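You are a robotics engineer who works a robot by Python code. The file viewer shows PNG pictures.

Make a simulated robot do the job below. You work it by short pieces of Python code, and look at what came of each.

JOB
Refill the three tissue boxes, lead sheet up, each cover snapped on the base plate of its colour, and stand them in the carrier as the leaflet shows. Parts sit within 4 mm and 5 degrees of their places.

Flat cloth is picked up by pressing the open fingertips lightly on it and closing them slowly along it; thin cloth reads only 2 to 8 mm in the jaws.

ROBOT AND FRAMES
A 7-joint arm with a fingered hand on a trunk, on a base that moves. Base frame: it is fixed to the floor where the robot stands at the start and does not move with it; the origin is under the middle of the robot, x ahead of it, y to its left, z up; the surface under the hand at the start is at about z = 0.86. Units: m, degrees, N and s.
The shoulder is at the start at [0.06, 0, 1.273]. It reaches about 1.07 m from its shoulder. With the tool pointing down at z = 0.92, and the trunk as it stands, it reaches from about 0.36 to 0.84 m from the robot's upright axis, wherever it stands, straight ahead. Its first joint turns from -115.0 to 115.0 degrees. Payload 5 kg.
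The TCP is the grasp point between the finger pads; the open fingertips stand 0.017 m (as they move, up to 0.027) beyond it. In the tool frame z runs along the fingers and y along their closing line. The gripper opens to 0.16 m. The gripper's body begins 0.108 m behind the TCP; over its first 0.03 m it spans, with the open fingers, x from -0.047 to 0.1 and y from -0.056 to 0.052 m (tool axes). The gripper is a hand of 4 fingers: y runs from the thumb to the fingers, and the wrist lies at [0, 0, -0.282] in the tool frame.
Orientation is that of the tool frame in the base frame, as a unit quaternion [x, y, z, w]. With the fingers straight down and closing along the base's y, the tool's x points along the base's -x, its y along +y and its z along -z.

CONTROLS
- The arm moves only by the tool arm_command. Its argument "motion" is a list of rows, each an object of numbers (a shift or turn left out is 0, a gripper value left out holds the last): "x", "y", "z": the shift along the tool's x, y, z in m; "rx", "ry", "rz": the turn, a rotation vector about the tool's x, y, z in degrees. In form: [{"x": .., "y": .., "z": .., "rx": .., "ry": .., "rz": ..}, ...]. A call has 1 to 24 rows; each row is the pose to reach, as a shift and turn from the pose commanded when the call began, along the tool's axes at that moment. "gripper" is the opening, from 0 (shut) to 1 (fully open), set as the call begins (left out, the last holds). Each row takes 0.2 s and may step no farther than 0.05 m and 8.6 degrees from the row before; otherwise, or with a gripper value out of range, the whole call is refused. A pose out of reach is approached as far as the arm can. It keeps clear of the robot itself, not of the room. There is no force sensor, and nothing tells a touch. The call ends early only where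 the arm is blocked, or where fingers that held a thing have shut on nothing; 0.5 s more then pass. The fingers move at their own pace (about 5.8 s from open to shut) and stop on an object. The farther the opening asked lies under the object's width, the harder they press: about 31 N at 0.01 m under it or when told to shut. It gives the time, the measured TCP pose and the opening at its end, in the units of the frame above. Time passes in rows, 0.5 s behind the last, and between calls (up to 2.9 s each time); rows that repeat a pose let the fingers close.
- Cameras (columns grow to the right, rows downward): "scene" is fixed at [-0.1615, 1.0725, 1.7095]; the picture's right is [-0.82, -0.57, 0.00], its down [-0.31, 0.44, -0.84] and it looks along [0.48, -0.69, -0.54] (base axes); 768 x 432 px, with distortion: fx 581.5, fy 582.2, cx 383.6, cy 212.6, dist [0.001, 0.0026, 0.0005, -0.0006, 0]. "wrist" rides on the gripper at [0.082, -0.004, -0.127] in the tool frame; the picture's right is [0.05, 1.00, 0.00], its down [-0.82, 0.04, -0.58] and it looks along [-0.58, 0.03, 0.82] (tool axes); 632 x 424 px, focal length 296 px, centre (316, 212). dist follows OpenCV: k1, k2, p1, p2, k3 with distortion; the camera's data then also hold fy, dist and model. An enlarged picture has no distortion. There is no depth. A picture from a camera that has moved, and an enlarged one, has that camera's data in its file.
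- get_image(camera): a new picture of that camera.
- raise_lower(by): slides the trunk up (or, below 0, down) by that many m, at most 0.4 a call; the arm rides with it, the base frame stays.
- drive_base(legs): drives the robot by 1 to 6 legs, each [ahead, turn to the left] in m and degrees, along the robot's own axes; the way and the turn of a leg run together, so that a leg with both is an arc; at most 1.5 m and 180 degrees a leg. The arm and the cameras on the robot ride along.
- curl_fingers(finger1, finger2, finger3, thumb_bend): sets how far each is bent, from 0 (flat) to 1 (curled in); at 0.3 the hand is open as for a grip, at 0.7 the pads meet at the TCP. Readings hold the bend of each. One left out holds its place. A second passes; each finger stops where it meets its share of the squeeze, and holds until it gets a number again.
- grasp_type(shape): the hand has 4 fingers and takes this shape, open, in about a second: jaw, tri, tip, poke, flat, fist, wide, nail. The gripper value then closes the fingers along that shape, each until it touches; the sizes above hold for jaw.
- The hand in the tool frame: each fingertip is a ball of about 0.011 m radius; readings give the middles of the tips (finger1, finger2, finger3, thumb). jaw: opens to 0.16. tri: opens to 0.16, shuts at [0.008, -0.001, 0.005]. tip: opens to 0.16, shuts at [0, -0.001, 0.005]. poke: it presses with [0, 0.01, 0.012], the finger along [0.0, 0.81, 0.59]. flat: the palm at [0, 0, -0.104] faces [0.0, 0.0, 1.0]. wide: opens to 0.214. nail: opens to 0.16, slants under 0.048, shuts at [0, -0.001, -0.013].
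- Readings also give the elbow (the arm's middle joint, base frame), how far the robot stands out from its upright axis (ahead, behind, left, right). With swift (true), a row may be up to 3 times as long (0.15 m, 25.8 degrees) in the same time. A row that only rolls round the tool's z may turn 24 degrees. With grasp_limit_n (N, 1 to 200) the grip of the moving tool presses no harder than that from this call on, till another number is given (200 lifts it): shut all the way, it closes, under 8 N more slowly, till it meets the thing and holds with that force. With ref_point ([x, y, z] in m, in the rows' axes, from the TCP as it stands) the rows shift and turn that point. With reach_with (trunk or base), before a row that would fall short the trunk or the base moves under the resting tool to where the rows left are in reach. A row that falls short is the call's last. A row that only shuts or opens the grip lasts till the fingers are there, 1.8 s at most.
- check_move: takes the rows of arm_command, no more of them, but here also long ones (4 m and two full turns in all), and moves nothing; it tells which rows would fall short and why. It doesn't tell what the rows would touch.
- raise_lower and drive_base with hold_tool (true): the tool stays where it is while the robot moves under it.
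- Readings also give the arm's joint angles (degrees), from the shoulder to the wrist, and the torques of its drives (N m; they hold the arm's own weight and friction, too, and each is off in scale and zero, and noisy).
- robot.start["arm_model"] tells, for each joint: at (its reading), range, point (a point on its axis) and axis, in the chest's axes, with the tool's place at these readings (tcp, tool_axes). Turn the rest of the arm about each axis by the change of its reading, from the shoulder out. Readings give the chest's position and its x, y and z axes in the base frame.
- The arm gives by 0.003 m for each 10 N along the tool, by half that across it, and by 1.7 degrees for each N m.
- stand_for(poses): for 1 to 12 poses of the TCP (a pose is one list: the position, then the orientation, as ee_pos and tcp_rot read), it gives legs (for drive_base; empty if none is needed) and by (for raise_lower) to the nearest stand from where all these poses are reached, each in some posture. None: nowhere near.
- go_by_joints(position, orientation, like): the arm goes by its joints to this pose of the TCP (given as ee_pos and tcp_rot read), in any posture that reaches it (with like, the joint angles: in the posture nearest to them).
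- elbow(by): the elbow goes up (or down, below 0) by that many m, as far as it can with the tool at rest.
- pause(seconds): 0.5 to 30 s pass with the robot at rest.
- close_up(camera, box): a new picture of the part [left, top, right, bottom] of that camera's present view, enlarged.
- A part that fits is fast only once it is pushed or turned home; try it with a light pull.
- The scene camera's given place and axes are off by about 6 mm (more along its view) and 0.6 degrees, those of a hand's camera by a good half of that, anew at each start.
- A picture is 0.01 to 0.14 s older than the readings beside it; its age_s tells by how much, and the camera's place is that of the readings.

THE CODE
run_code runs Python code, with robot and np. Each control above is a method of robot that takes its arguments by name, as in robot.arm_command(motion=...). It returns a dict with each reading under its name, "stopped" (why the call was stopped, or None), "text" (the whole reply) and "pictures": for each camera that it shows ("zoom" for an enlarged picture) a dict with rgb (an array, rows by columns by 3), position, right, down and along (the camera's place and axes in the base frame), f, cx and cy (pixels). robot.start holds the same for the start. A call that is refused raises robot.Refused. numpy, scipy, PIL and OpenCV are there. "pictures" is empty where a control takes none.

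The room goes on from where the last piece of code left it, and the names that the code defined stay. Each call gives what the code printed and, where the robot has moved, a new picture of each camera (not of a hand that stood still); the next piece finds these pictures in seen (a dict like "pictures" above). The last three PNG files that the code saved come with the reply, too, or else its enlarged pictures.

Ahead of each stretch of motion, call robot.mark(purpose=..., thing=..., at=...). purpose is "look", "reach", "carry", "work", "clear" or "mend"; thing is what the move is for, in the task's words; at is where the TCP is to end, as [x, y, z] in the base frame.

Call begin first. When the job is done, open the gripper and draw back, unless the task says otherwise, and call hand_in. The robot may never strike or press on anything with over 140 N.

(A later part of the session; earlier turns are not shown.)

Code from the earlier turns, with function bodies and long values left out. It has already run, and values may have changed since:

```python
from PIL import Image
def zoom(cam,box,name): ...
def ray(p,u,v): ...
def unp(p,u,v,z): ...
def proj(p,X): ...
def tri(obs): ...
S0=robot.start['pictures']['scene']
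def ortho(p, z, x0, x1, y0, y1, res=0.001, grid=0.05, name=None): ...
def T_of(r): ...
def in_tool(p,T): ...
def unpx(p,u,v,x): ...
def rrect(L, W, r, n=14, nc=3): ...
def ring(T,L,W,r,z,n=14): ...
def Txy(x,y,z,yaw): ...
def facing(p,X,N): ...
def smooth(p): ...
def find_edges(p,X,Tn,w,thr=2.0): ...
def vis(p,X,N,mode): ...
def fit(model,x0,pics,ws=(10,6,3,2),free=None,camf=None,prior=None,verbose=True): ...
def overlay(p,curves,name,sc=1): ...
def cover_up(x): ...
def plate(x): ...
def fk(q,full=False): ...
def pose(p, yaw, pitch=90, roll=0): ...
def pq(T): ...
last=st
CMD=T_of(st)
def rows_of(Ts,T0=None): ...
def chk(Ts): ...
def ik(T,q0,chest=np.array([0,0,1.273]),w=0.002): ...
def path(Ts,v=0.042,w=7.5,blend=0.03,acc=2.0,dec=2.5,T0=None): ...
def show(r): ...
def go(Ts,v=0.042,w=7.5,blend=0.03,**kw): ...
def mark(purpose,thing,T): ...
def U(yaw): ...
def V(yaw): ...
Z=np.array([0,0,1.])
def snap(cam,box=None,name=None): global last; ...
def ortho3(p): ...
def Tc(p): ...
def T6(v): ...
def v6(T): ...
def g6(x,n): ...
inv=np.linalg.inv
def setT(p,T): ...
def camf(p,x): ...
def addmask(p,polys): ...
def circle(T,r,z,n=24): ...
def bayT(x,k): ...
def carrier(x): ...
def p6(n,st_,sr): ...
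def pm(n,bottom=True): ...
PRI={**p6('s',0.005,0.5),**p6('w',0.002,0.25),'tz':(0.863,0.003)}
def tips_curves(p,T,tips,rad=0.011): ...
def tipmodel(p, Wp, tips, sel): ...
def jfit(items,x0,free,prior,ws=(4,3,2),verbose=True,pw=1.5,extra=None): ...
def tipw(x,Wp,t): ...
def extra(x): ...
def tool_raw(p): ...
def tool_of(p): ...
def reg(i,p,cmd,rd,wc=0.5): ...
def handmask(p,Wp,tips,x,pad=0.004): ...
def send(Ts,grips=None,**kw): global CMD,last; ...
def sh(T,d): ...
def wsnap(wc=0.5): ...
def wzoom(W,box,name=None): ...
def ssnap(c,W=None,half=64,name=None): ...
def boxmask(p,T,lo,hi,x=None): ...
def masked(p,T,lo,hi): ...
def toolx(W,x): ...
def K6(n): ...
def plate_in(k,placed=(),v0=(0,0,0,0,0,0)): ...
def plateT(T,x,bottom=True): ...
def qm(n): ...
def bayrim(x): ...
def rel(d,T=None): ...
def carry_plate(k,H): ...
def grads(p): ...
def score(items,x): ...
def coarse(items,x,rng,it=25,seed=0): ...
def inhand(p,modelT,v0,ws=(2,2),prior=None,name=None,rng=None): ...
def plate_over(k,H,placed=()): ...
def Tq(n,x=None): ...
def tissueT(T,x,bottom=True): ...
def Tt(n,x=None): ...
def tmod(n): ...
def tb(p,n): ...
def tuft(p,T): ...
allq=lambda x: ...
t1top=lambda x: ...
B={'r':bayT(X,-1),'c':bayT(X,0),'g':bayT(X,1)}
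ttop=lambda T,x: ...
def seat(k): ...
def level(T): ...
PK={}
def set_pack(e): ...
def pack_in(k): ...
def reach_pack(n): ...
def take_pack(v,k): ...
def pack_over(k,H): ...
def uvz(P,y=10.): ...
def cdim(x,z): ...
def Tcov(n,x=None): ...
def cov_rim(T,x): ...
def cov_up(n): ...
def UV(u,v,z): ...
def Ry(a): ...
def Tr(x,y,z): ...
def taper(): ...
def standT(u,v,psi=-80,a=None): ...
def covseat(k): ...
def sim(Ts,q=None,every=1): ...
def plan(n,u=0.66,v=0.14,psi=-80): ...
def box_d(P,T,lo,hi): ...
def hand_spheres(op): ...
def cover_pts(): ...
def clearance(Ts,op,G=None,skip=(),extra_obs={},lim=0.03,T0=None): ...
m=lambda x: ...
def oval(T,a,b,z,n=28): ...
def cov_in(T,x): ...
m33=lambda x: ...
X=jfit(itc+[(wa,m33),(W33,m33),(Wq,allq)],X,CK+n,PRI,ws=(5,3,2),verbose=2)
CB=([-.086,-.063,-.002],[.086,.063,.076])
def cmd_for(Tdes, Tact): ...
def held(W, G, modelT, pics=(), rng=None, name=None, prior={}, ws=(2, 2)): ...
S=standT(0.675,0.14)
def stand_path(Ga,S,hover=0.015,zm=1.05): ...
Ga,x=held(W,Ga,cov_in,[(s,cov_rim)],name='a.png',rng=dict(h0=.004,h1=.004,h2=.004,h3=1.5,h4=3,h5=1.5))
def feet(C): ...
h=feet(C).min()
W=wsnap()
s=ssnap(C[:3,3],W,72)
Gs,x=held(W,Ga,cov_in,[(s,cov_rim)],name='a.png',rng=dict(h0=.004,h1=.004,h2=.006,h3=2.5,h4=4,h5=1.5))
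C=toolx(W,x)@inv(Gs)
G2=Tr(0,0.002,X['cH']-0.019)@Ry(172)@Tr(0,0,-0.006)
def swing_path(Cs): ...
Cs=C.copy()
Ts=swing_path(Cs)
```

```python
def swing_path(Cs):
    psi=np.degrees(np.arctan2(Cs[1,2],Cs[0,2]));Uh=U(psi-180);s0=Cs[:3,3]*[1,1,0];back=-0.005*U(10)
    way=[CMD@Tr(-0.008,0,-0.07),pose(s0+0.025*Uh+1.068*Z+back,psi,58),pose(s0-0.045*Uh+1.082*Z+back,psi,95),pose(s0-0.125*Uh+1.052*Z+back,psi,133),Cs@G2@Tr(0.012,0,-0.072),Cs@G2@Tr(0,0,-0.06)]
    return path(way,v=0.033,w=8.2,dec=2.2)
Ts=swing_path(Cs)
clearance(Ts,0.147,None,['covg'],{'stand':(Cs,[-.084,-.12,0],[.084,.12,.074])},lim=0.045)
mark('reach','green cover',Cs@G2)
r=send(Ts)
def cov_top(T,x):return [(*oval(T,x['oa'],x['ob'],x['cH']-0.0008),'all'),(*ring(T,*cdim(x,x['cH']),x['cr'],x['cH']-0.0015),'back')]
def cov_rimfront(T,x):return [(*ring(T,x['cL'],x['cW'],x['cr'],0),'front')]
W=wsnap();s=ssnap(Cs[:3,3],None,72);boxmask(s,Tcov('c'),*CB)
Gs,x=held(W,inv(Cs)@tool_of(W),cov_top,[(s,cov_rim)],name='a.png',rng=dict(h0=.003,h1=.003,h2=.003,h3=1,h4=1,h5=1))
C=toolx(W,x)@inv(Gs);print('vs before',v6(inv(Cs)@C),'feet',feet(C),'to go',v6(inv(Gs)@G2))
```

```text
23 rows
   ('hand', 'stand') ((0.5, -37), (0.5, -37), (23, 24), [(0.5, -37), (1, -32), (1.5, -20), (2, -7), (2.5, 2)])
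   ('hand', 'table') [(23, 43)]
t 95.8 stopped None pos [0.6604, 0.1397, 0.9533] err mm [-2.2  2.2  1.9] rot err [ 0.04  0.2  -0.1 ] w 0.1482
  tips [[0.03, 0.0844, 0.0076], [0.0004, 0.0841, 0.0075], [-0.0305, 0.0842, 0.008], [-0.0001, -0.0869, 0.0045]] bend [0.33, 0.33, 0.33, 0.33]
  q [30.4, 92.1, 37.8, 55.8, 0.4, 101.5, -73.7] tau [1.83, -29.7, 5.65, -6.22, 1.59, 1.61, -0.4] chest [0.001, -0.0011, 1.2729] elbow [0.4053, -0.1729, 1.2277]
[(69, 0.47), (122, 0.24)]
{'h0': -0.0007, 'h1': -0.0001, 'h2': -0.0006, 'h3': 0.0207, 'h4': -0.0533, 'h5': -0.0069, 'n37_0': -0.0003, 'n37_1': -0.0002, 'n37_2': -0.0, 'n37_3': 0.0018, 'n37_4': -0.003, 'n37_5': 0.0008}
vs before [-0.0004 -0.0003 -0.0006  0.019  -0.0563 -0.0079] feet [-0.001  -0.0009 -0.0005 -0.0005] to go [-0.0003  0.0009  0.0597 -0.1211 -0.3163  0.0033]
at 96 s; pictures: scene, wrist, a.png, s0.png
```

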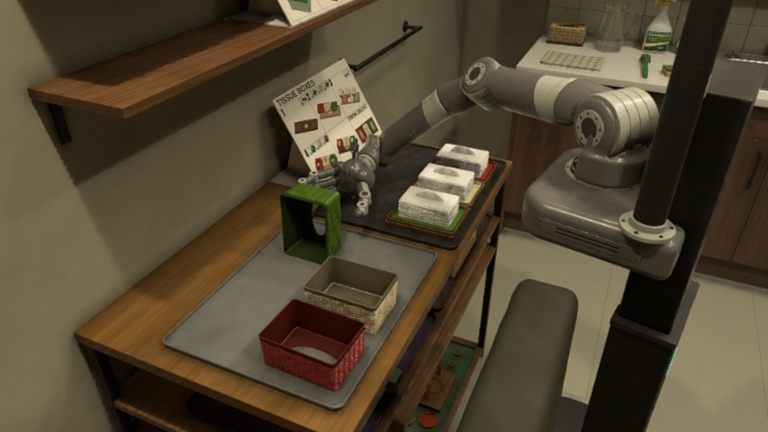

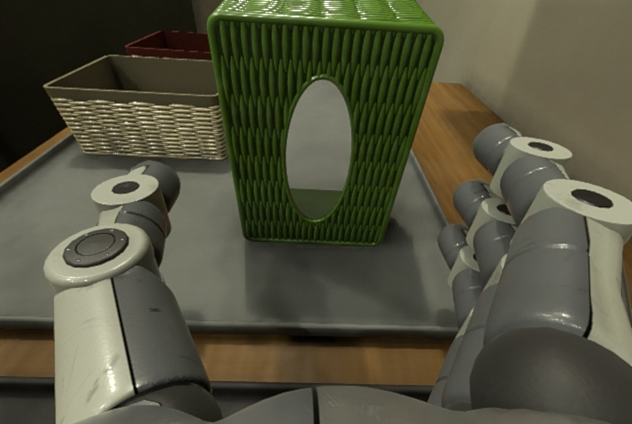

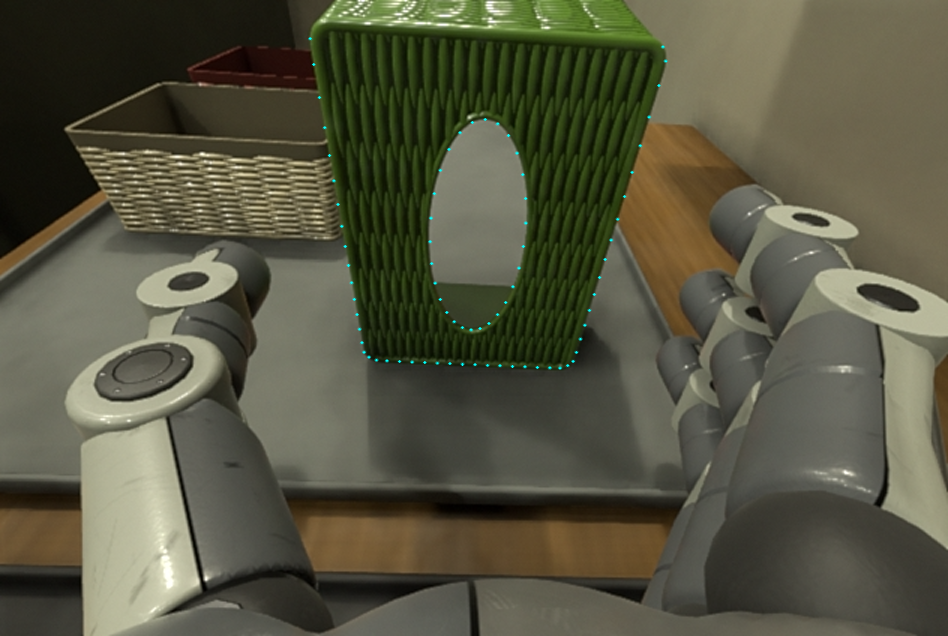

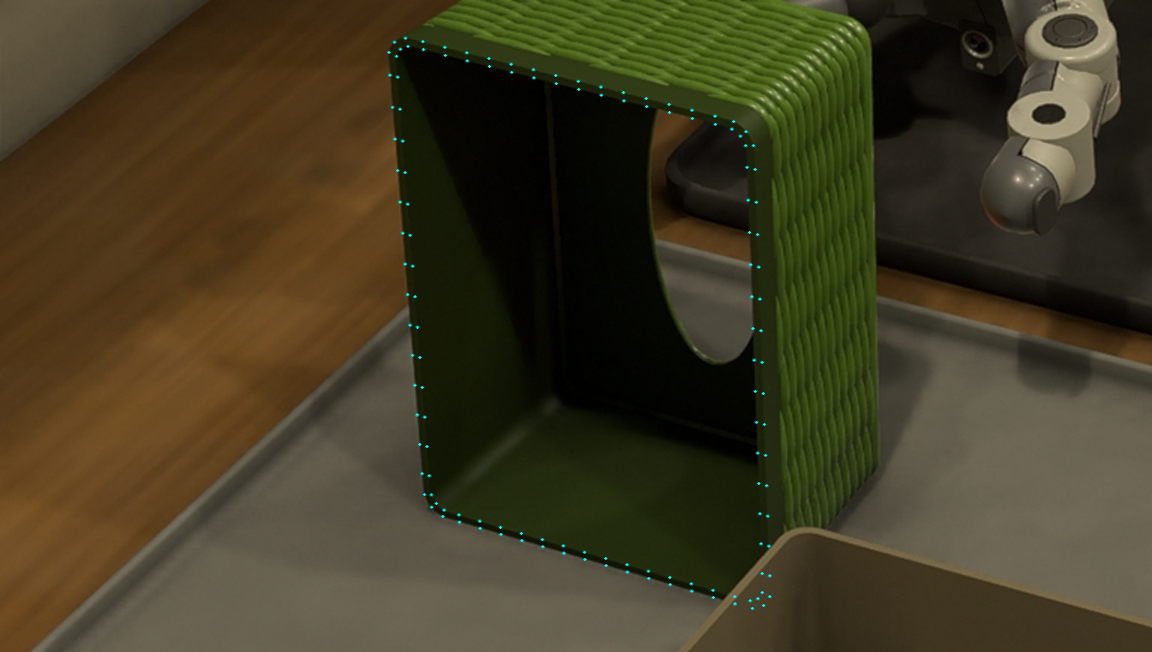

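```python
W37=W;w37=wzoom(W,[190,0,470,260]);s37=s;Cs=C.copy()
d=v6(inv(Gs)@G2);g=CMD@Tr(*d[:3]);mark('reach','green cover',g)
r=go([g],v=0.024,gripper=0.86)
W38=wsnap();w38=wzoom(W38,[150,0,500,310]);s38=ssnap(Cs[:3,3],None,72);boxmask(s38,Tcov('c'),*CB)
r=send([CMD],gripper=0.5,grasp_limit_n=28)
X.update(oa2=X['oa'],ob2=X['ob'],uL=X['cL']-0.006,uW=X['cW']-0.006,ur=0.006)
def cov_top(T,x):return [(*oval(T,x['oa2'],x['ob2'],x['cH']-0.0015),'all'),(*ring(T,x['uL'],x['uW'],x['ur'],x['cH']-0.0015),'back')]
mt=lambda x:cov_top(Cs@T6(g6(x,'h')),x);mr=lambda x:cov_rim(Cs@T6(g6(x,'h')),x)
x=jfit([(w37,mt),(w38,mt),(s37,mr),(s38,mr)],X,['oa2','ob2','uL','uW','ur']+K6('h')+K6('n%d_'%W37['id'])+K6('n%d_'%W38['id']),PRI,ws=(4,3,2),verbose=2)
X.update({k:x[k] for k in['oa2','ob2','uL','uW','ur']})
overlay(camf(w38,x),mt(x),'b.png',1.5)
W=wsnap();s=ssnap(Cs[:3,3],None,72);boxmask(s,Tcov('c'),*CB)
Gb,x=held(W,G2,cov_top,[(s,cov_rim)],name='a.png',rng=dict(h0=.003,h1=.005,h2=.003,h3=3,h4=1.5,h5=2));print(v6(Gb),v6(inv(G2)@Gb))
```

```text
t 97.1 stopped None pos [0.6522, 0.196, 0.9471] err mm [-0.8 -0.2  1.9] rot err [-0.02  0.15 -0.04] w 0.1375
  tips [[0.0296, 0.0785, 0.0062], [0.0005, 0.0796, 0.0066], [-0.0305, 0.0784, 0.0067], [-0.0003, -0.0809, 0.0045]] bend [0.36, 0.36, 0.36, 0.36]
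  q [27.9, 91.6, 39.1, 61.0, 5.6, 92.8, -71.5] tau [1.47, -30.59, 7.52, -6.22, 1.68, 1.59, -0.13] chest [0.0008, -0.0011, 1.2729] elbow [0.4126, -0.159, 1.2333]
t 98.6 stopped None pos [0.6523, 0.196, 0.9469] err mm [-0.7 -0.2  1.7] rot err [-0.02  0.15 -0.04] w 0.106
  tips [[0.0304, 0.0637, 0.0061], [0.0, 0.0621, 0.0068], [-0.0298, 0.0622, 0.0057], [-0.0002, -0.0713, 0.0041]] bend [0.44, 0.44, 0.44, 0.42]
  q [27.9, 91.6, 39.1, 61.0, 5.7, 92.7, -71.4] tau [2.44, -30.0, 6.73, -5.36, 1.71, 1.7, -0.3] chest [0.0009, -0.0011, 1.2729] elbow [0.4123, -0.1592, 1.235]
[(79, 0.29), (68, 0.36), (122, 0.24), (121, 0.24)]
{'oa2': 0.0527, 'ob2': 0.0209, 'uL': 0.1597, 'uW': 0.1158, 'ur': 0.0066, 'h0': 0.0001, 'h1': 0.0001, 'h2': 0.0002, 'h3': 0.0233, 'h4': 0.0252, 'h5': 0.0266, 'n37_0': -0.0002, 'n37_1': -0.0003, 'n37_2': -0.0002, 'n37_3': 0.0027, 'n37_4': -0.0071, 'n37_5': 0.0045, 'n38_0': -0.0001, 'n38_1': -0.0001, 'n38_2': 0.0001, 'n38_3': 0.0052, 'n38_4': 0.0015, 'n38_5': 0.0045}
[(55, 0.32), (122, 0.24)]
{'h0': 0.0005, 'h1': -0.0014, 'h2': -0.0005, 'h3': 1.061, 'h4': -0.2289, 'h5': 0.0343, 'n39_0': -0.0001, 'n39_1': -0.0, 'n39_2': 0.0, 'n39_3': 0.0016, 'n39_4': 0.0009, 'n39_5': 0.005}
[ -0.0011   0.0045   0.0612  -0.0599 172.2218  -1.598 ] [ 0.0002  0.0025 -0.0004  1.0554  0.2289 -0.1137]
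at 99 s; pictures: scene, wrist, b.png, a.png, s0.png
```

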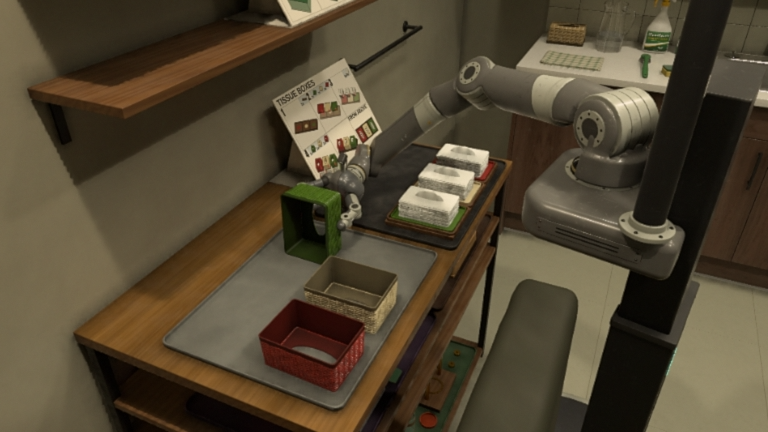

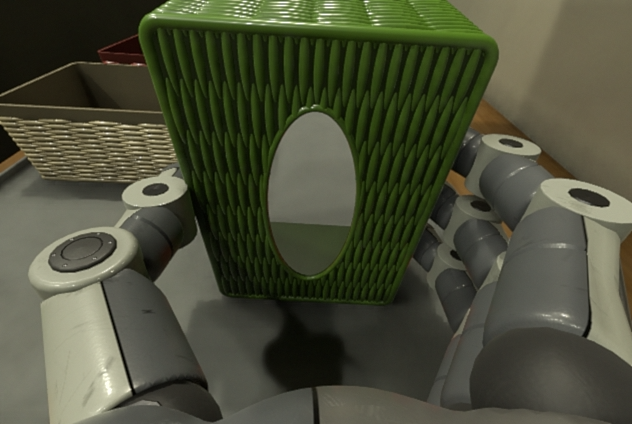

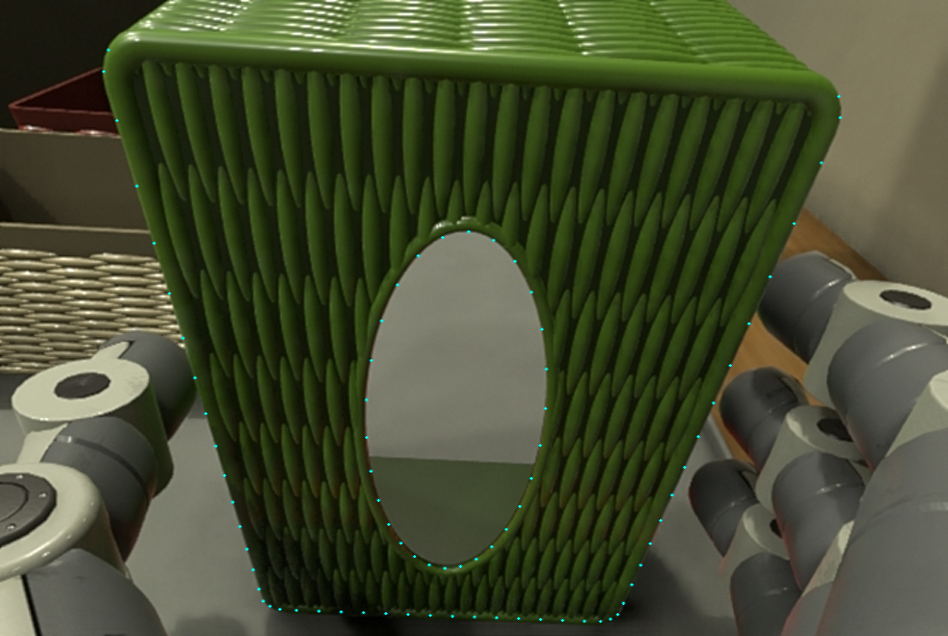

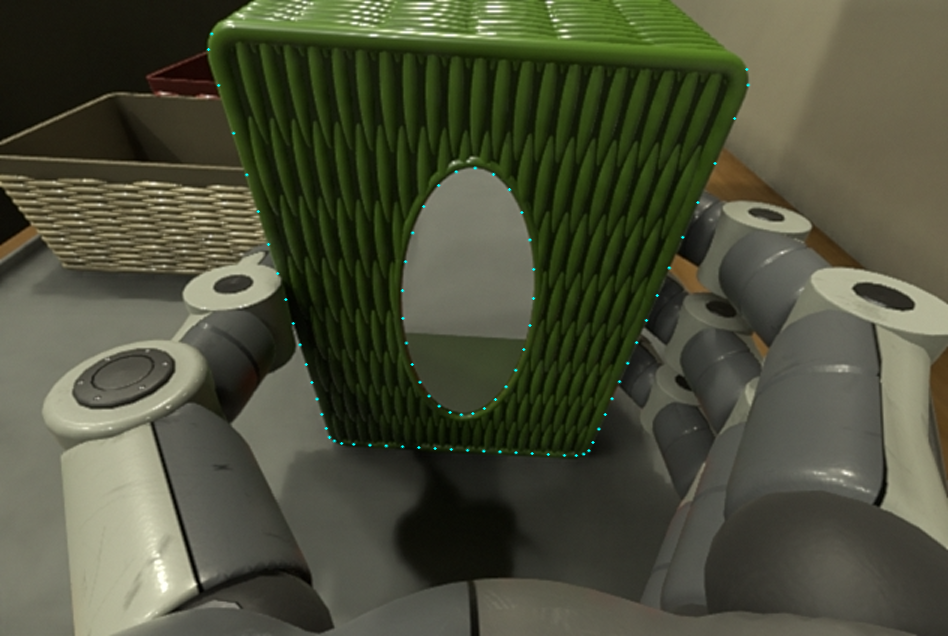

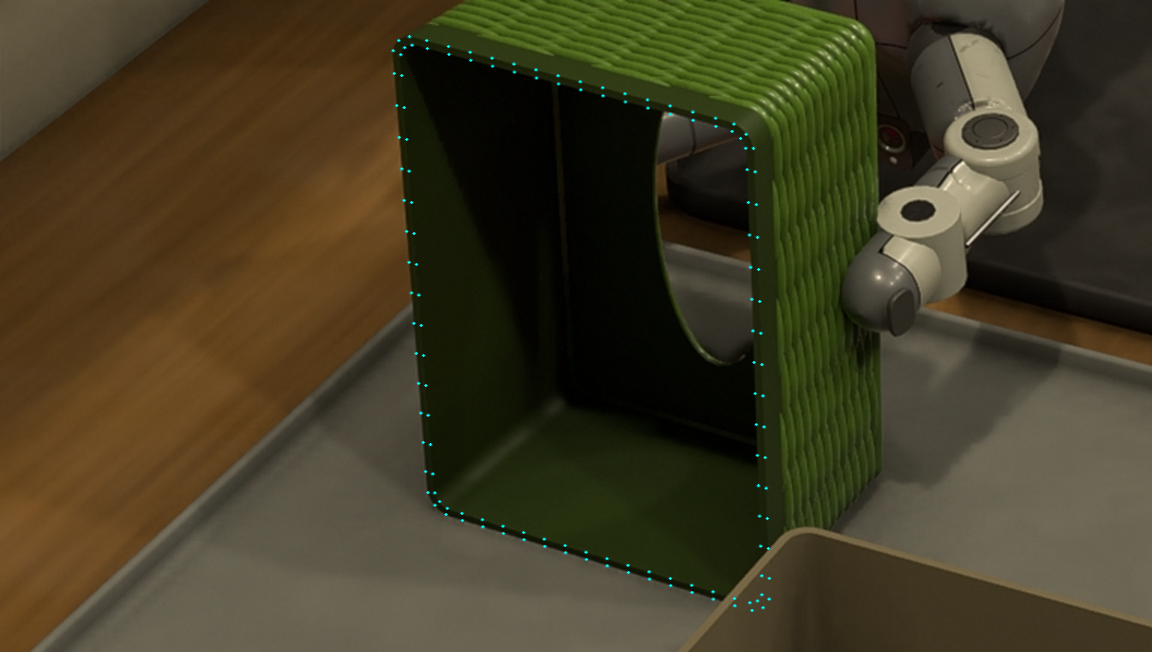

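```python
def covseat(k):return sh(Tq(k),0.0022*Z)
def place_path(k,Gb,hover=0.06):
    F=covseat(k)@Gb;A=sh(CMD,0.085*Z);E=sh(F,0.105*Z)
    M=A@T6(v6(inv(A)@E)*0.6);M[:3,3]=A[:3,3]*0.5+E[:3,3]*0.5;M[2,3]=1.095
    A=A@T6(v6(inv(A)@E)*[0,0,0,.08,.08,.08])
    return path([A,M,E,sh(F,hover*Z)],v=0.042,w=8.1,dec=3.5)
Ts=place_path('g',Gb);clearance(Ts,0.11,Gb,['covg'],lim=0.04);rr=chk(Ts)
```

```text
20 rows
   ('cover', 'table') [(0.5, 5), (1, 12), (1.5, 28)]
   ('hand', 'leaflet') [(2.5, 38), (3, 34), (3.5, 32), (4, 31), (4.5, 31), (5, 32), (5.5, 36)]
   ('cover', 'leadg') [(14, 39), (14.5, 37), (15, 35), (15.5, 36)]
   ('cover', 'packg') [(18, 38), (18.5, 30), (19, 23), (19.5, 20), (20, 18)]
every row is in reach
fingertips at the last pose, as now bent (base frame): [[0.449, -0.008, 0.991], [0.478, -0.003, 0.994], [0.507, 0.003, 0.999], [0.503, -0.134, 0.999]]
at 99 s; pictures: scene, wrist
```

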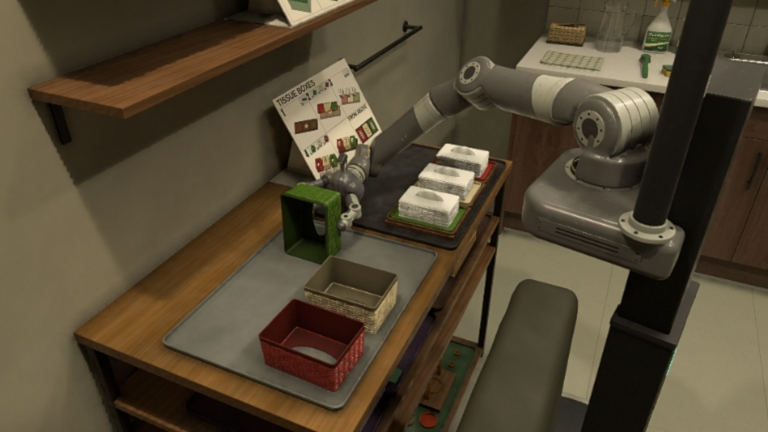

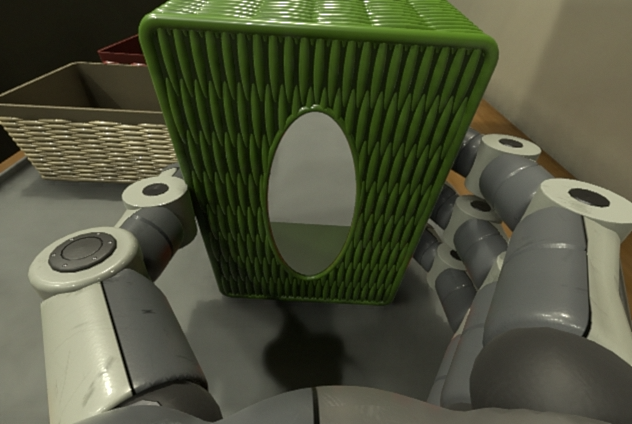

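```python
mark('carry','green cover',covseat('g')@Gb)
r=send(Ts)
def cov_side(T,x):return [(*ring(T,x['cL'],x['cW'],x['cr'],0),'front'),(*ring(T,x['cL'],x['cW'],x['cr'],x['cb']),'front')]+cov_top(T,x)+cov_sil(T,x)
def cov_sil(T,x):
    # the two silhouette corners as seen from the scene camera
    c=(inv(T)@np.r_[S0['position'],1])[:2];P=[];N=[]
    for sg in(1,-1):
        for z in np.linspace(0.012,0.068,10):
            L,W_=cdim(x,z);r_=x['cr'];n=np.array([-c[1],c[0]])*sg;n/=np.linalg.norm(n)
            k=np.sign(n)*[L/2-r_,W_/2-r_];d=c-k;n=np.array([-d[1],d[0]])*sg;n/=np.linalg.norm(n)
            P.append([*(k+n*r_),z]);N.append([*n,0])
    P=np.array(P)@T[:3,:3].T+T[:3,3]
    return [(P,np.array(N)@T[:3,:3].T,np.tile(T[:3,2],(len(P),1)),'all')]
W=wsnap();C=tool_of(W)@inv(Gb);s=ssnap(C[:3,3]+0.015*Z,W,80)
Gb2,x=held(W,Gb,cov_top,[(s,cov_side)],name='a.png',rng=dict(h0=.003,h1=.003,h2=.003,h3=2,h4=2,h5=1.5))
C=toolx(W,x)@inv(Gb2);print('slip',v6(inv(Gb)@Gb2),'in seat',v6(inv(covseat('g'))@C))
```

```text
t 103.1 stopped None pos [0.4882, -0.0636, 1.0032] err mm [-1.3  0.7  1.5] rot err [-0.22  0.25  0.1 ] w 0.1056
  tips [[0.0304, 0.0637, 0.0061], [0.0, 0.0621, 0.0068], [-0.0298, 0.0622, 0.0057], [-0.0002, -0.0713, 0.0041]] bend [0.44, 0.44, 0.44, 0.42]
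  q [40.2, 26.3, 33.6, 130.8, -39.9, 26.2, -87.5] tau [2.3, -16.86, 2.73, -10.78, -0.36, -0.27, -0.08] chest [0.0007, -0.0011, 1.2729] elbow [0.2283, -0.1135, 1.6044]
[(61, 0.59), (91, 0.41)]
{'h0': -0.0001, 'h1': -0.0005, 'h2': 0.0005, 'h3': -0.5075, 'h4': -0.0366, 'h5': 0.0436, 'n40_0': 0.0004, 'n40_1': -0.0002, 'n40_2': -0.0001, 'n40_3': 0.0014, 'n40_4': 0.0037, 'n40_5': -0.0019}
slip [-0.0001 -0.      0.0005 -0.497   0.0376  0.1111] in seat [-0.0014 -0.0002  0.0613 -0.3437  0.2163 -0.2108]
at 103 s; pictures: scene, wrist, a.png, s0.png
```

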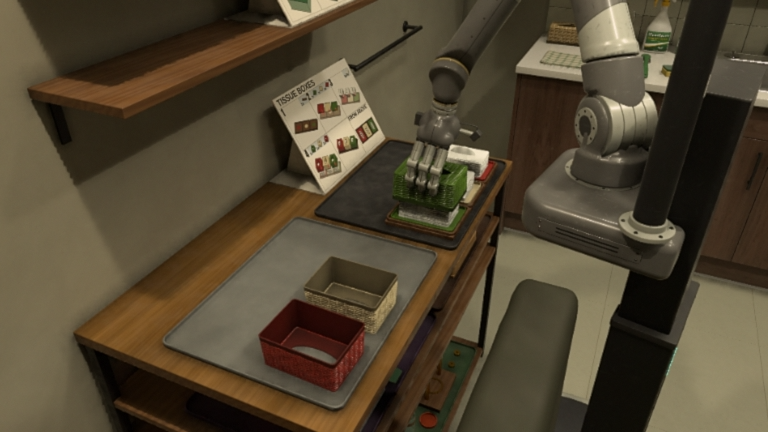

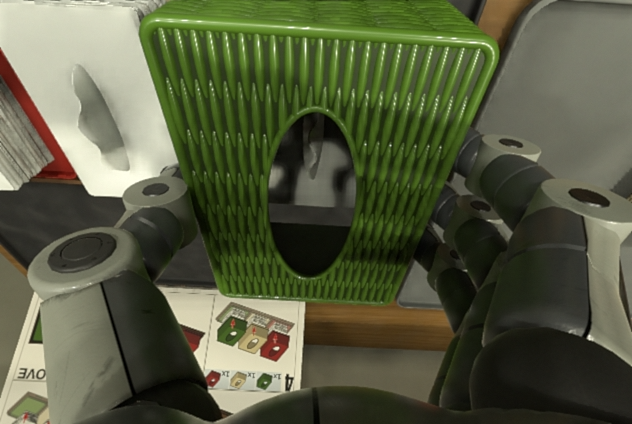

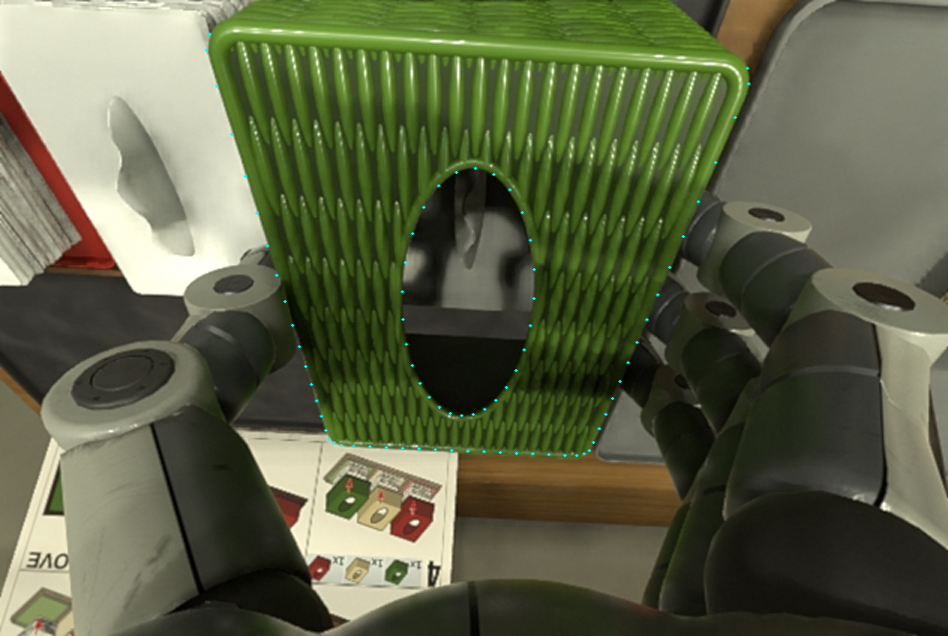

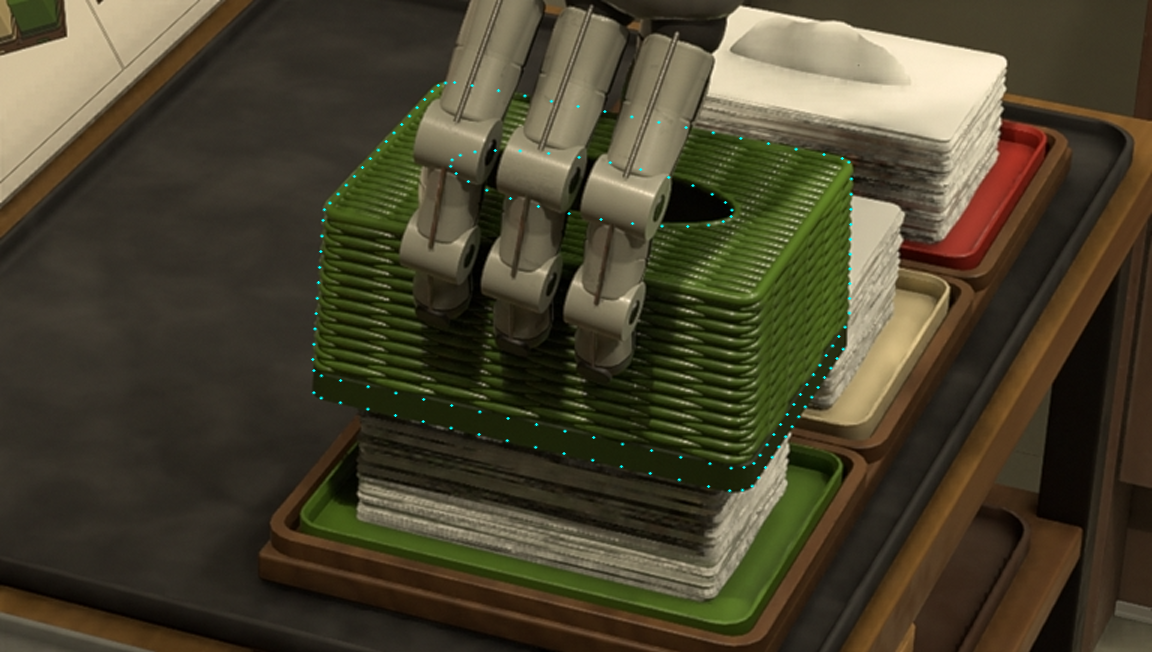

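```python
def cover_to(Cdes,C):return Cdes@inv(C)@CMD
DONE={}
def measure(k,Gb,wc=0.5,rng=None):
    W=wsnap(wc);C=tool_of(W)@inv(Gb);s=ssnap(C[:3,3]+0.03*Z,W,68)
    for j in PK:
        if PK[j][1,3]>C[1,3]+0.05:
            if j in DONE:boxmask(s,DONE[j],*CB)
            else:boxmask(s,PK[j],[-.072,-.047,-.002],[.072,.047,.051])
    G,x=held(W,Gb,cov_top,[(s,cov_side)],name='a.png',rng=rng or {'h0':.001,'h1':.001,'h2':.001,'h3':.7,'h4':.7,'h5':.5,**{'n%d_%d'%(W['id'],i):0.0015 for i in range(3)}})
    C=toolx(W,x)@inv(G);print('slip',v6(inv(Gb)@G),'in seat',v6(inv(covseat(k))@C))
    Image.fromarray(s['rgb']).resize((1152,652),Image.BICUBIC).save('raw.png')
    return G,C
Gb=Gb2
r=go([cover_to(sh(covseat('g'),0.0125*Z),C)],v=0.016)
Gb,C=measure('g',Gb)
```

```text
t 104.6 stopped None pos [0.4897, -0.0648, 0.9539] err mm [-1.  -0.5  1. ] rot err [-0.18 -0.02 -0.17] w 0.1056
  tips [[0.0304, 0.0637, 0.0061], [0.0, 0.0621, 0.0068], [-0.0298, 0.0622, 0.0057], [-0.0002, -0.0713, 0.0041]] bend [0.44, 0.44, 0.44, 0.42]
  q [32.6, 32.4, 24.6, 130.4, -45.4, 18.1, -79.1] tau [1.63, -20.18, 2.97, -9.24, -0.15, 0.02, -0.1] chest [0.001, -0.0011, 1.2729] elbow [0.2695, -0.1129, 1.5828]
[(63, 0.58), (96, 0.63)]
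{'h0': -0.0002, 'h1': -0.0004, 'h2': -0.0006, 'h3': -0.3145, 'h4': 0.349, 'h5': -0.1228, 'n41_0': 0.0003, 'n41_1': 0.0004, 'n41_2': 0.0006, 'n41_3': -0.0022, 'n41_4': 0.0012, 'n41_5': 0.0001}
slip [ 0.0001  0.     -0.0006 -0.3282 -0.3498 -0.0759] in seat [ 0.0004 -0.0007  0.011  -0.3745  0.0872  0.2152]
at 105 s; pictures: scene, wrist, a.png, s0.png, raw.png
```

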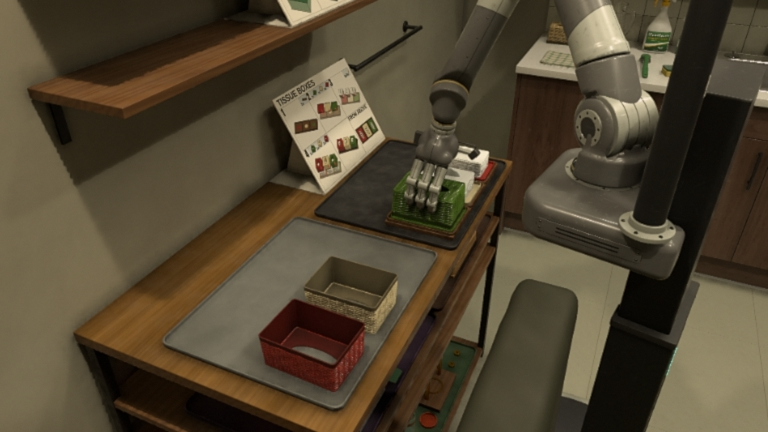

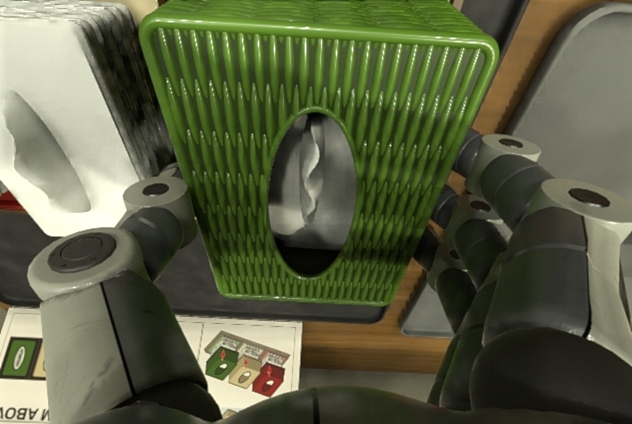

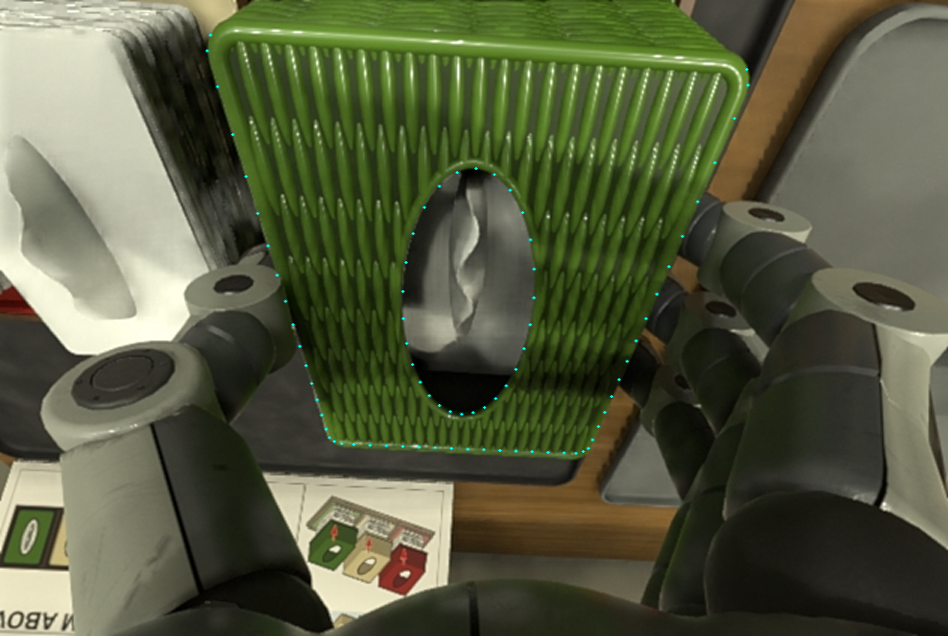

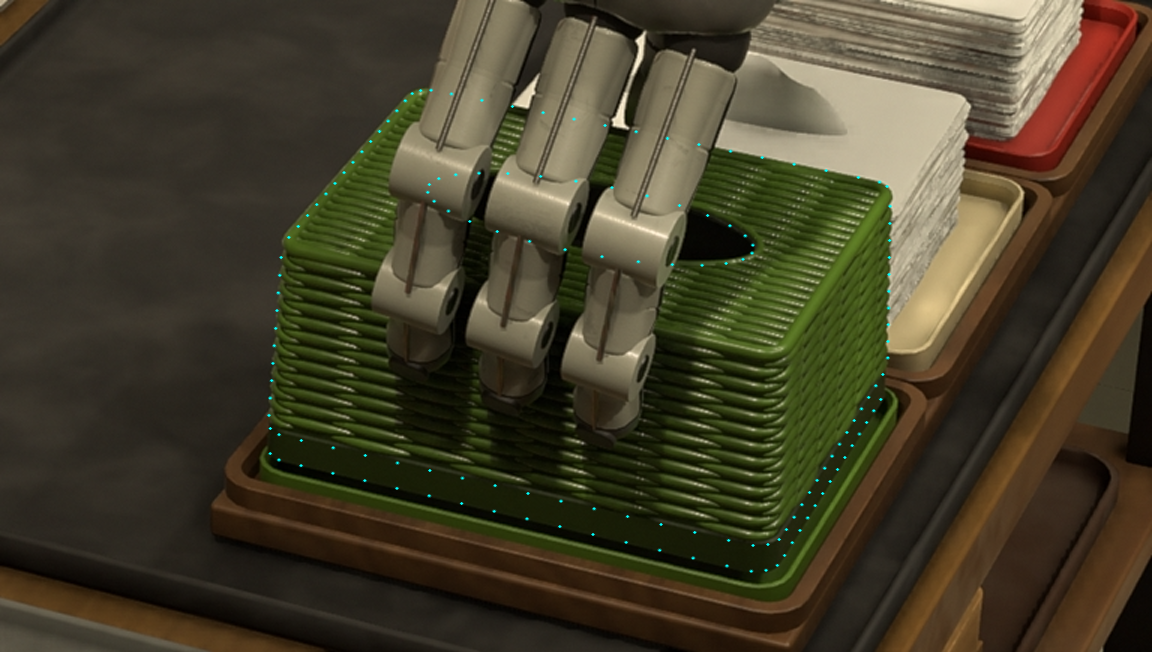

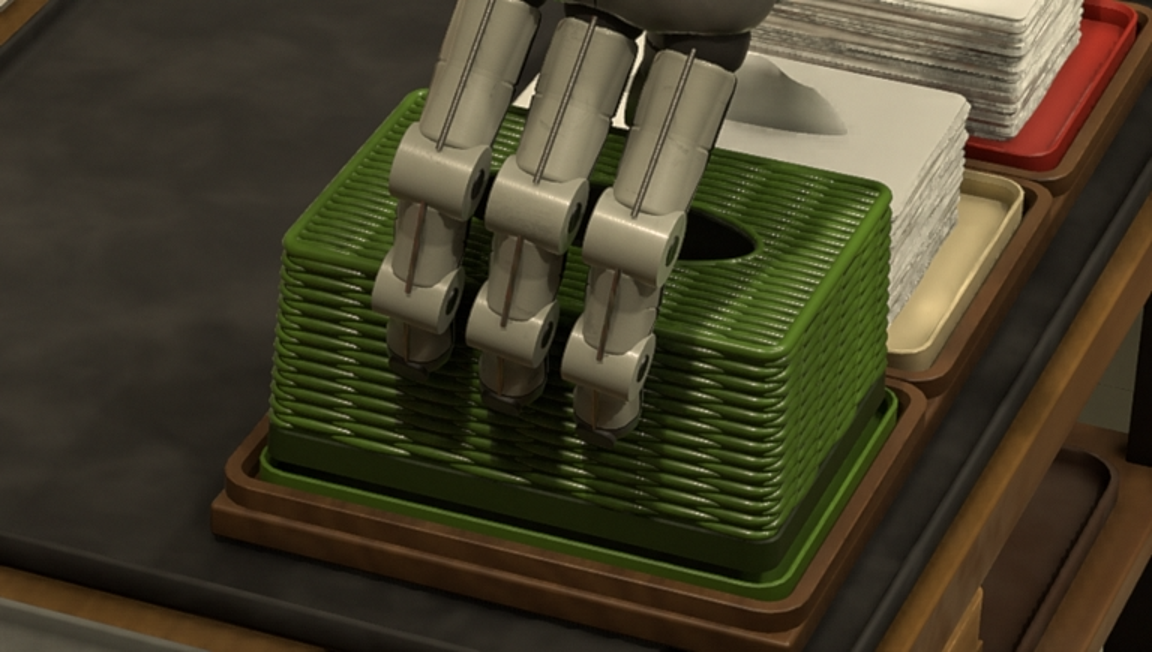

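```python
def force(r,r0):
    # rough vertical force from the joint torques
    q=np.array(r['joint angles']);J=np.array([(fk(q+np.eye(7)[i]*0.1)[:3,3]-fk(q)[:3,3])/np.radians(0.1) for i in range(7)])
    dt=np.array(r['joint torques'])-np.array(r0['joint torques']);w=np.array([1,1,1,1,3,3,0])
    return -np.linalg.lstsq(J*w[:,None],dt*w,rcond=None)[0]
def press(k,C,depth=0.008,gain=0.6):
    e=v6(inv(covseat(k))@C);res=e*(1-gain);res[2]=0
    Fm=cover_to(covseat(k)@T6(res),C);mark('work',NAME[k]+' cover',Fm);r0=last
    r=send([sh(Fm,z*Z) for z in(e[2]-0.002,0.0065,0.0035,0.0005,-0.003,-0.006,-depth)])
    print('force',force(r,r0));return Fm,r0
NAME={'r':'red','c':'cream','g':'green'}
Fm,r0=press('g',C)
Gp,Cp=measure('g',Gb,0,rng={'h0':.002,'h1':.002,'h2':.004,'h3':1.5,'h4':1.5,'h5':.7})
```

```text
t 106.2 stopped None pos [0.489, -0.0628, 0.9417] err mm [-1.4  1.3  7.8] rot err [ 0.3  -0.06  0.11] w 0.1048
  tips [[0.0296, 0.063, 0.0055], [-0.0003, 0.0615, 0.0059], [-0.0298, 0.0622, 0.0057], [-0.0002, -0.0713, 0.0041]] bend [0.44, 0.44, 0.44, 0.43]
  q [29.2, 33.8, 21.1, 130.2, -46.7, 15.6, -75.7] tau [2.6, -12.06, 1.99, -3.96, -0.12, 0.17, -0.23] chest [0.0003, 0.0012, 1.273] elbow [0.2833, -0.1074, 1.5746]
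force [-0.1097 -0.9647 20.3586]
[(59, 0.36), (101, 0.75)]
{'h0': 0.0002, 'h1': 0.0006, 'h2': 0.0018, 'h3': 0.5743, 'h4': -0.169, 'h5': 0.0962, 'n42_0': 0.0002, 'n42_1': -0.0002, 'n42_2': -0.0008, 'n42_3': 0.0015, 'n42_4': 0.0017, 'n42_5': -0.0055}
slip [0.0003 0.     0.0018 0.5819 0.1699 0.0138] in seat [ 0.0002  0.0005  0.0021 -0.1295 -0.1525  0.037 ]
at 106 s; pictures: scene, wrist, a.png, s0.png, raw.png
```

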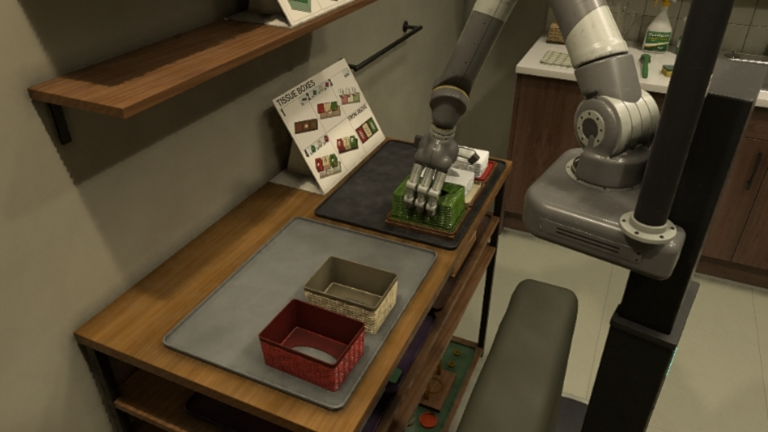

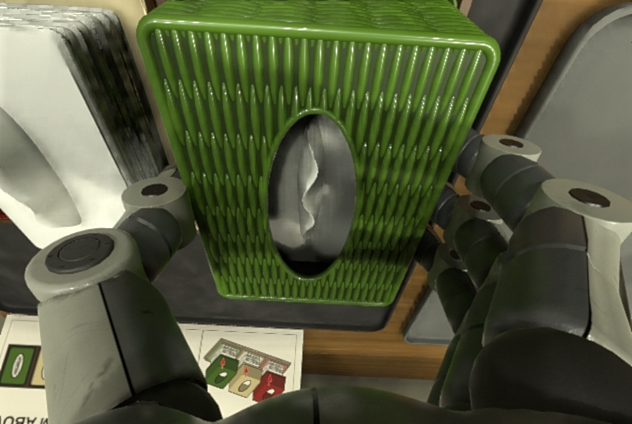

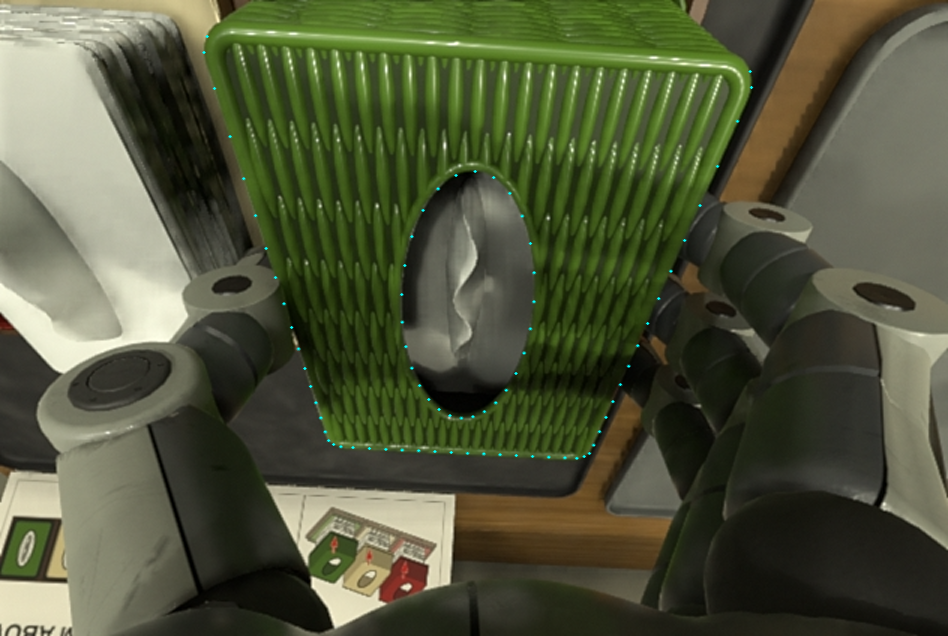

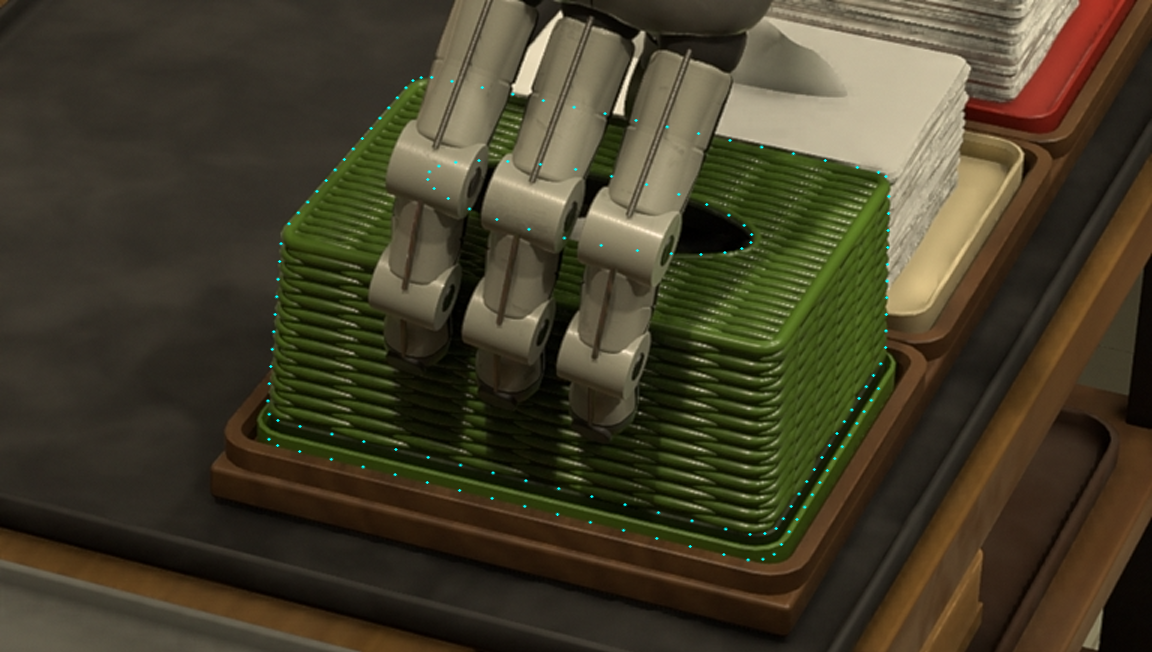

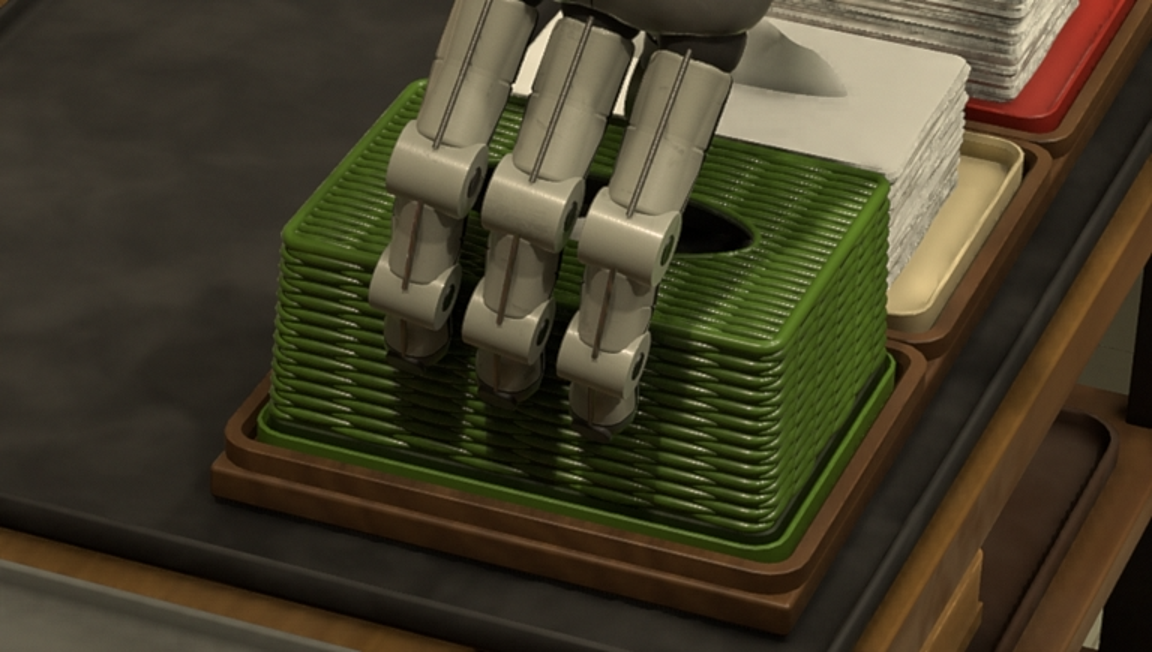

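```python
def corner_pic(k):
    c=(B[k]@[-0.06,0.0,0.02,1])[:3];return ssnap(c,None,64)
def side(ps,name,box=(234,100,634,400),sc=2):
    ims=[np.array(Image.fromarray(p['rgb']).crop(box).resize(((box[2]-box[0])*sc,(box[3]-box[1])*sc),Image.BICUBIC)) for p in ps]
    im=np.concatenate(ims,1).astype(float);im=255*(im/255)**0.7
    Image.fromarray(im.astype(np.uint8)).save(name)
pa=corner_pic('g')
mark('work','green cover',sh(Fm,0.005*Z))
r=send([sh(Fm,z*Z) for z in(-0.003,0.002,0.005)]);print(force(r,r0))
pb=corner_pic('g');side([pa,pb],'cmp.png')
```

```text
t 107.4 stopped None pos [0.49, -0.0649, 0.9475] err mm [-0.4 -0.8  0.6] rot err [0.07 0.03 0.24] w 0.1046
  tips [[0.0296, 0.063, 0.0055], [0.0003, 0.0616, 0.0072], [-0.0298, 0.0622, 0.0057], [-0.0002, -0.0713, 0.0041]] bend [0.44, 0.44, 0.44, 0.43]
  q [31.0, 33.2, 22.9, 130.3, -46.0, 16.9, -77.3] tau [2.11, -21.28, 2.03, -8.48, -0.23, -0.05, -0.13] chest [-0.0003, 0.0003, 1.2735] elbow [0.2747, -0.1102, 1.5774]
[ 0.6882  0.9422 -1.9304]
at 107 s; pictures: scene, wrist, cmp.png
```

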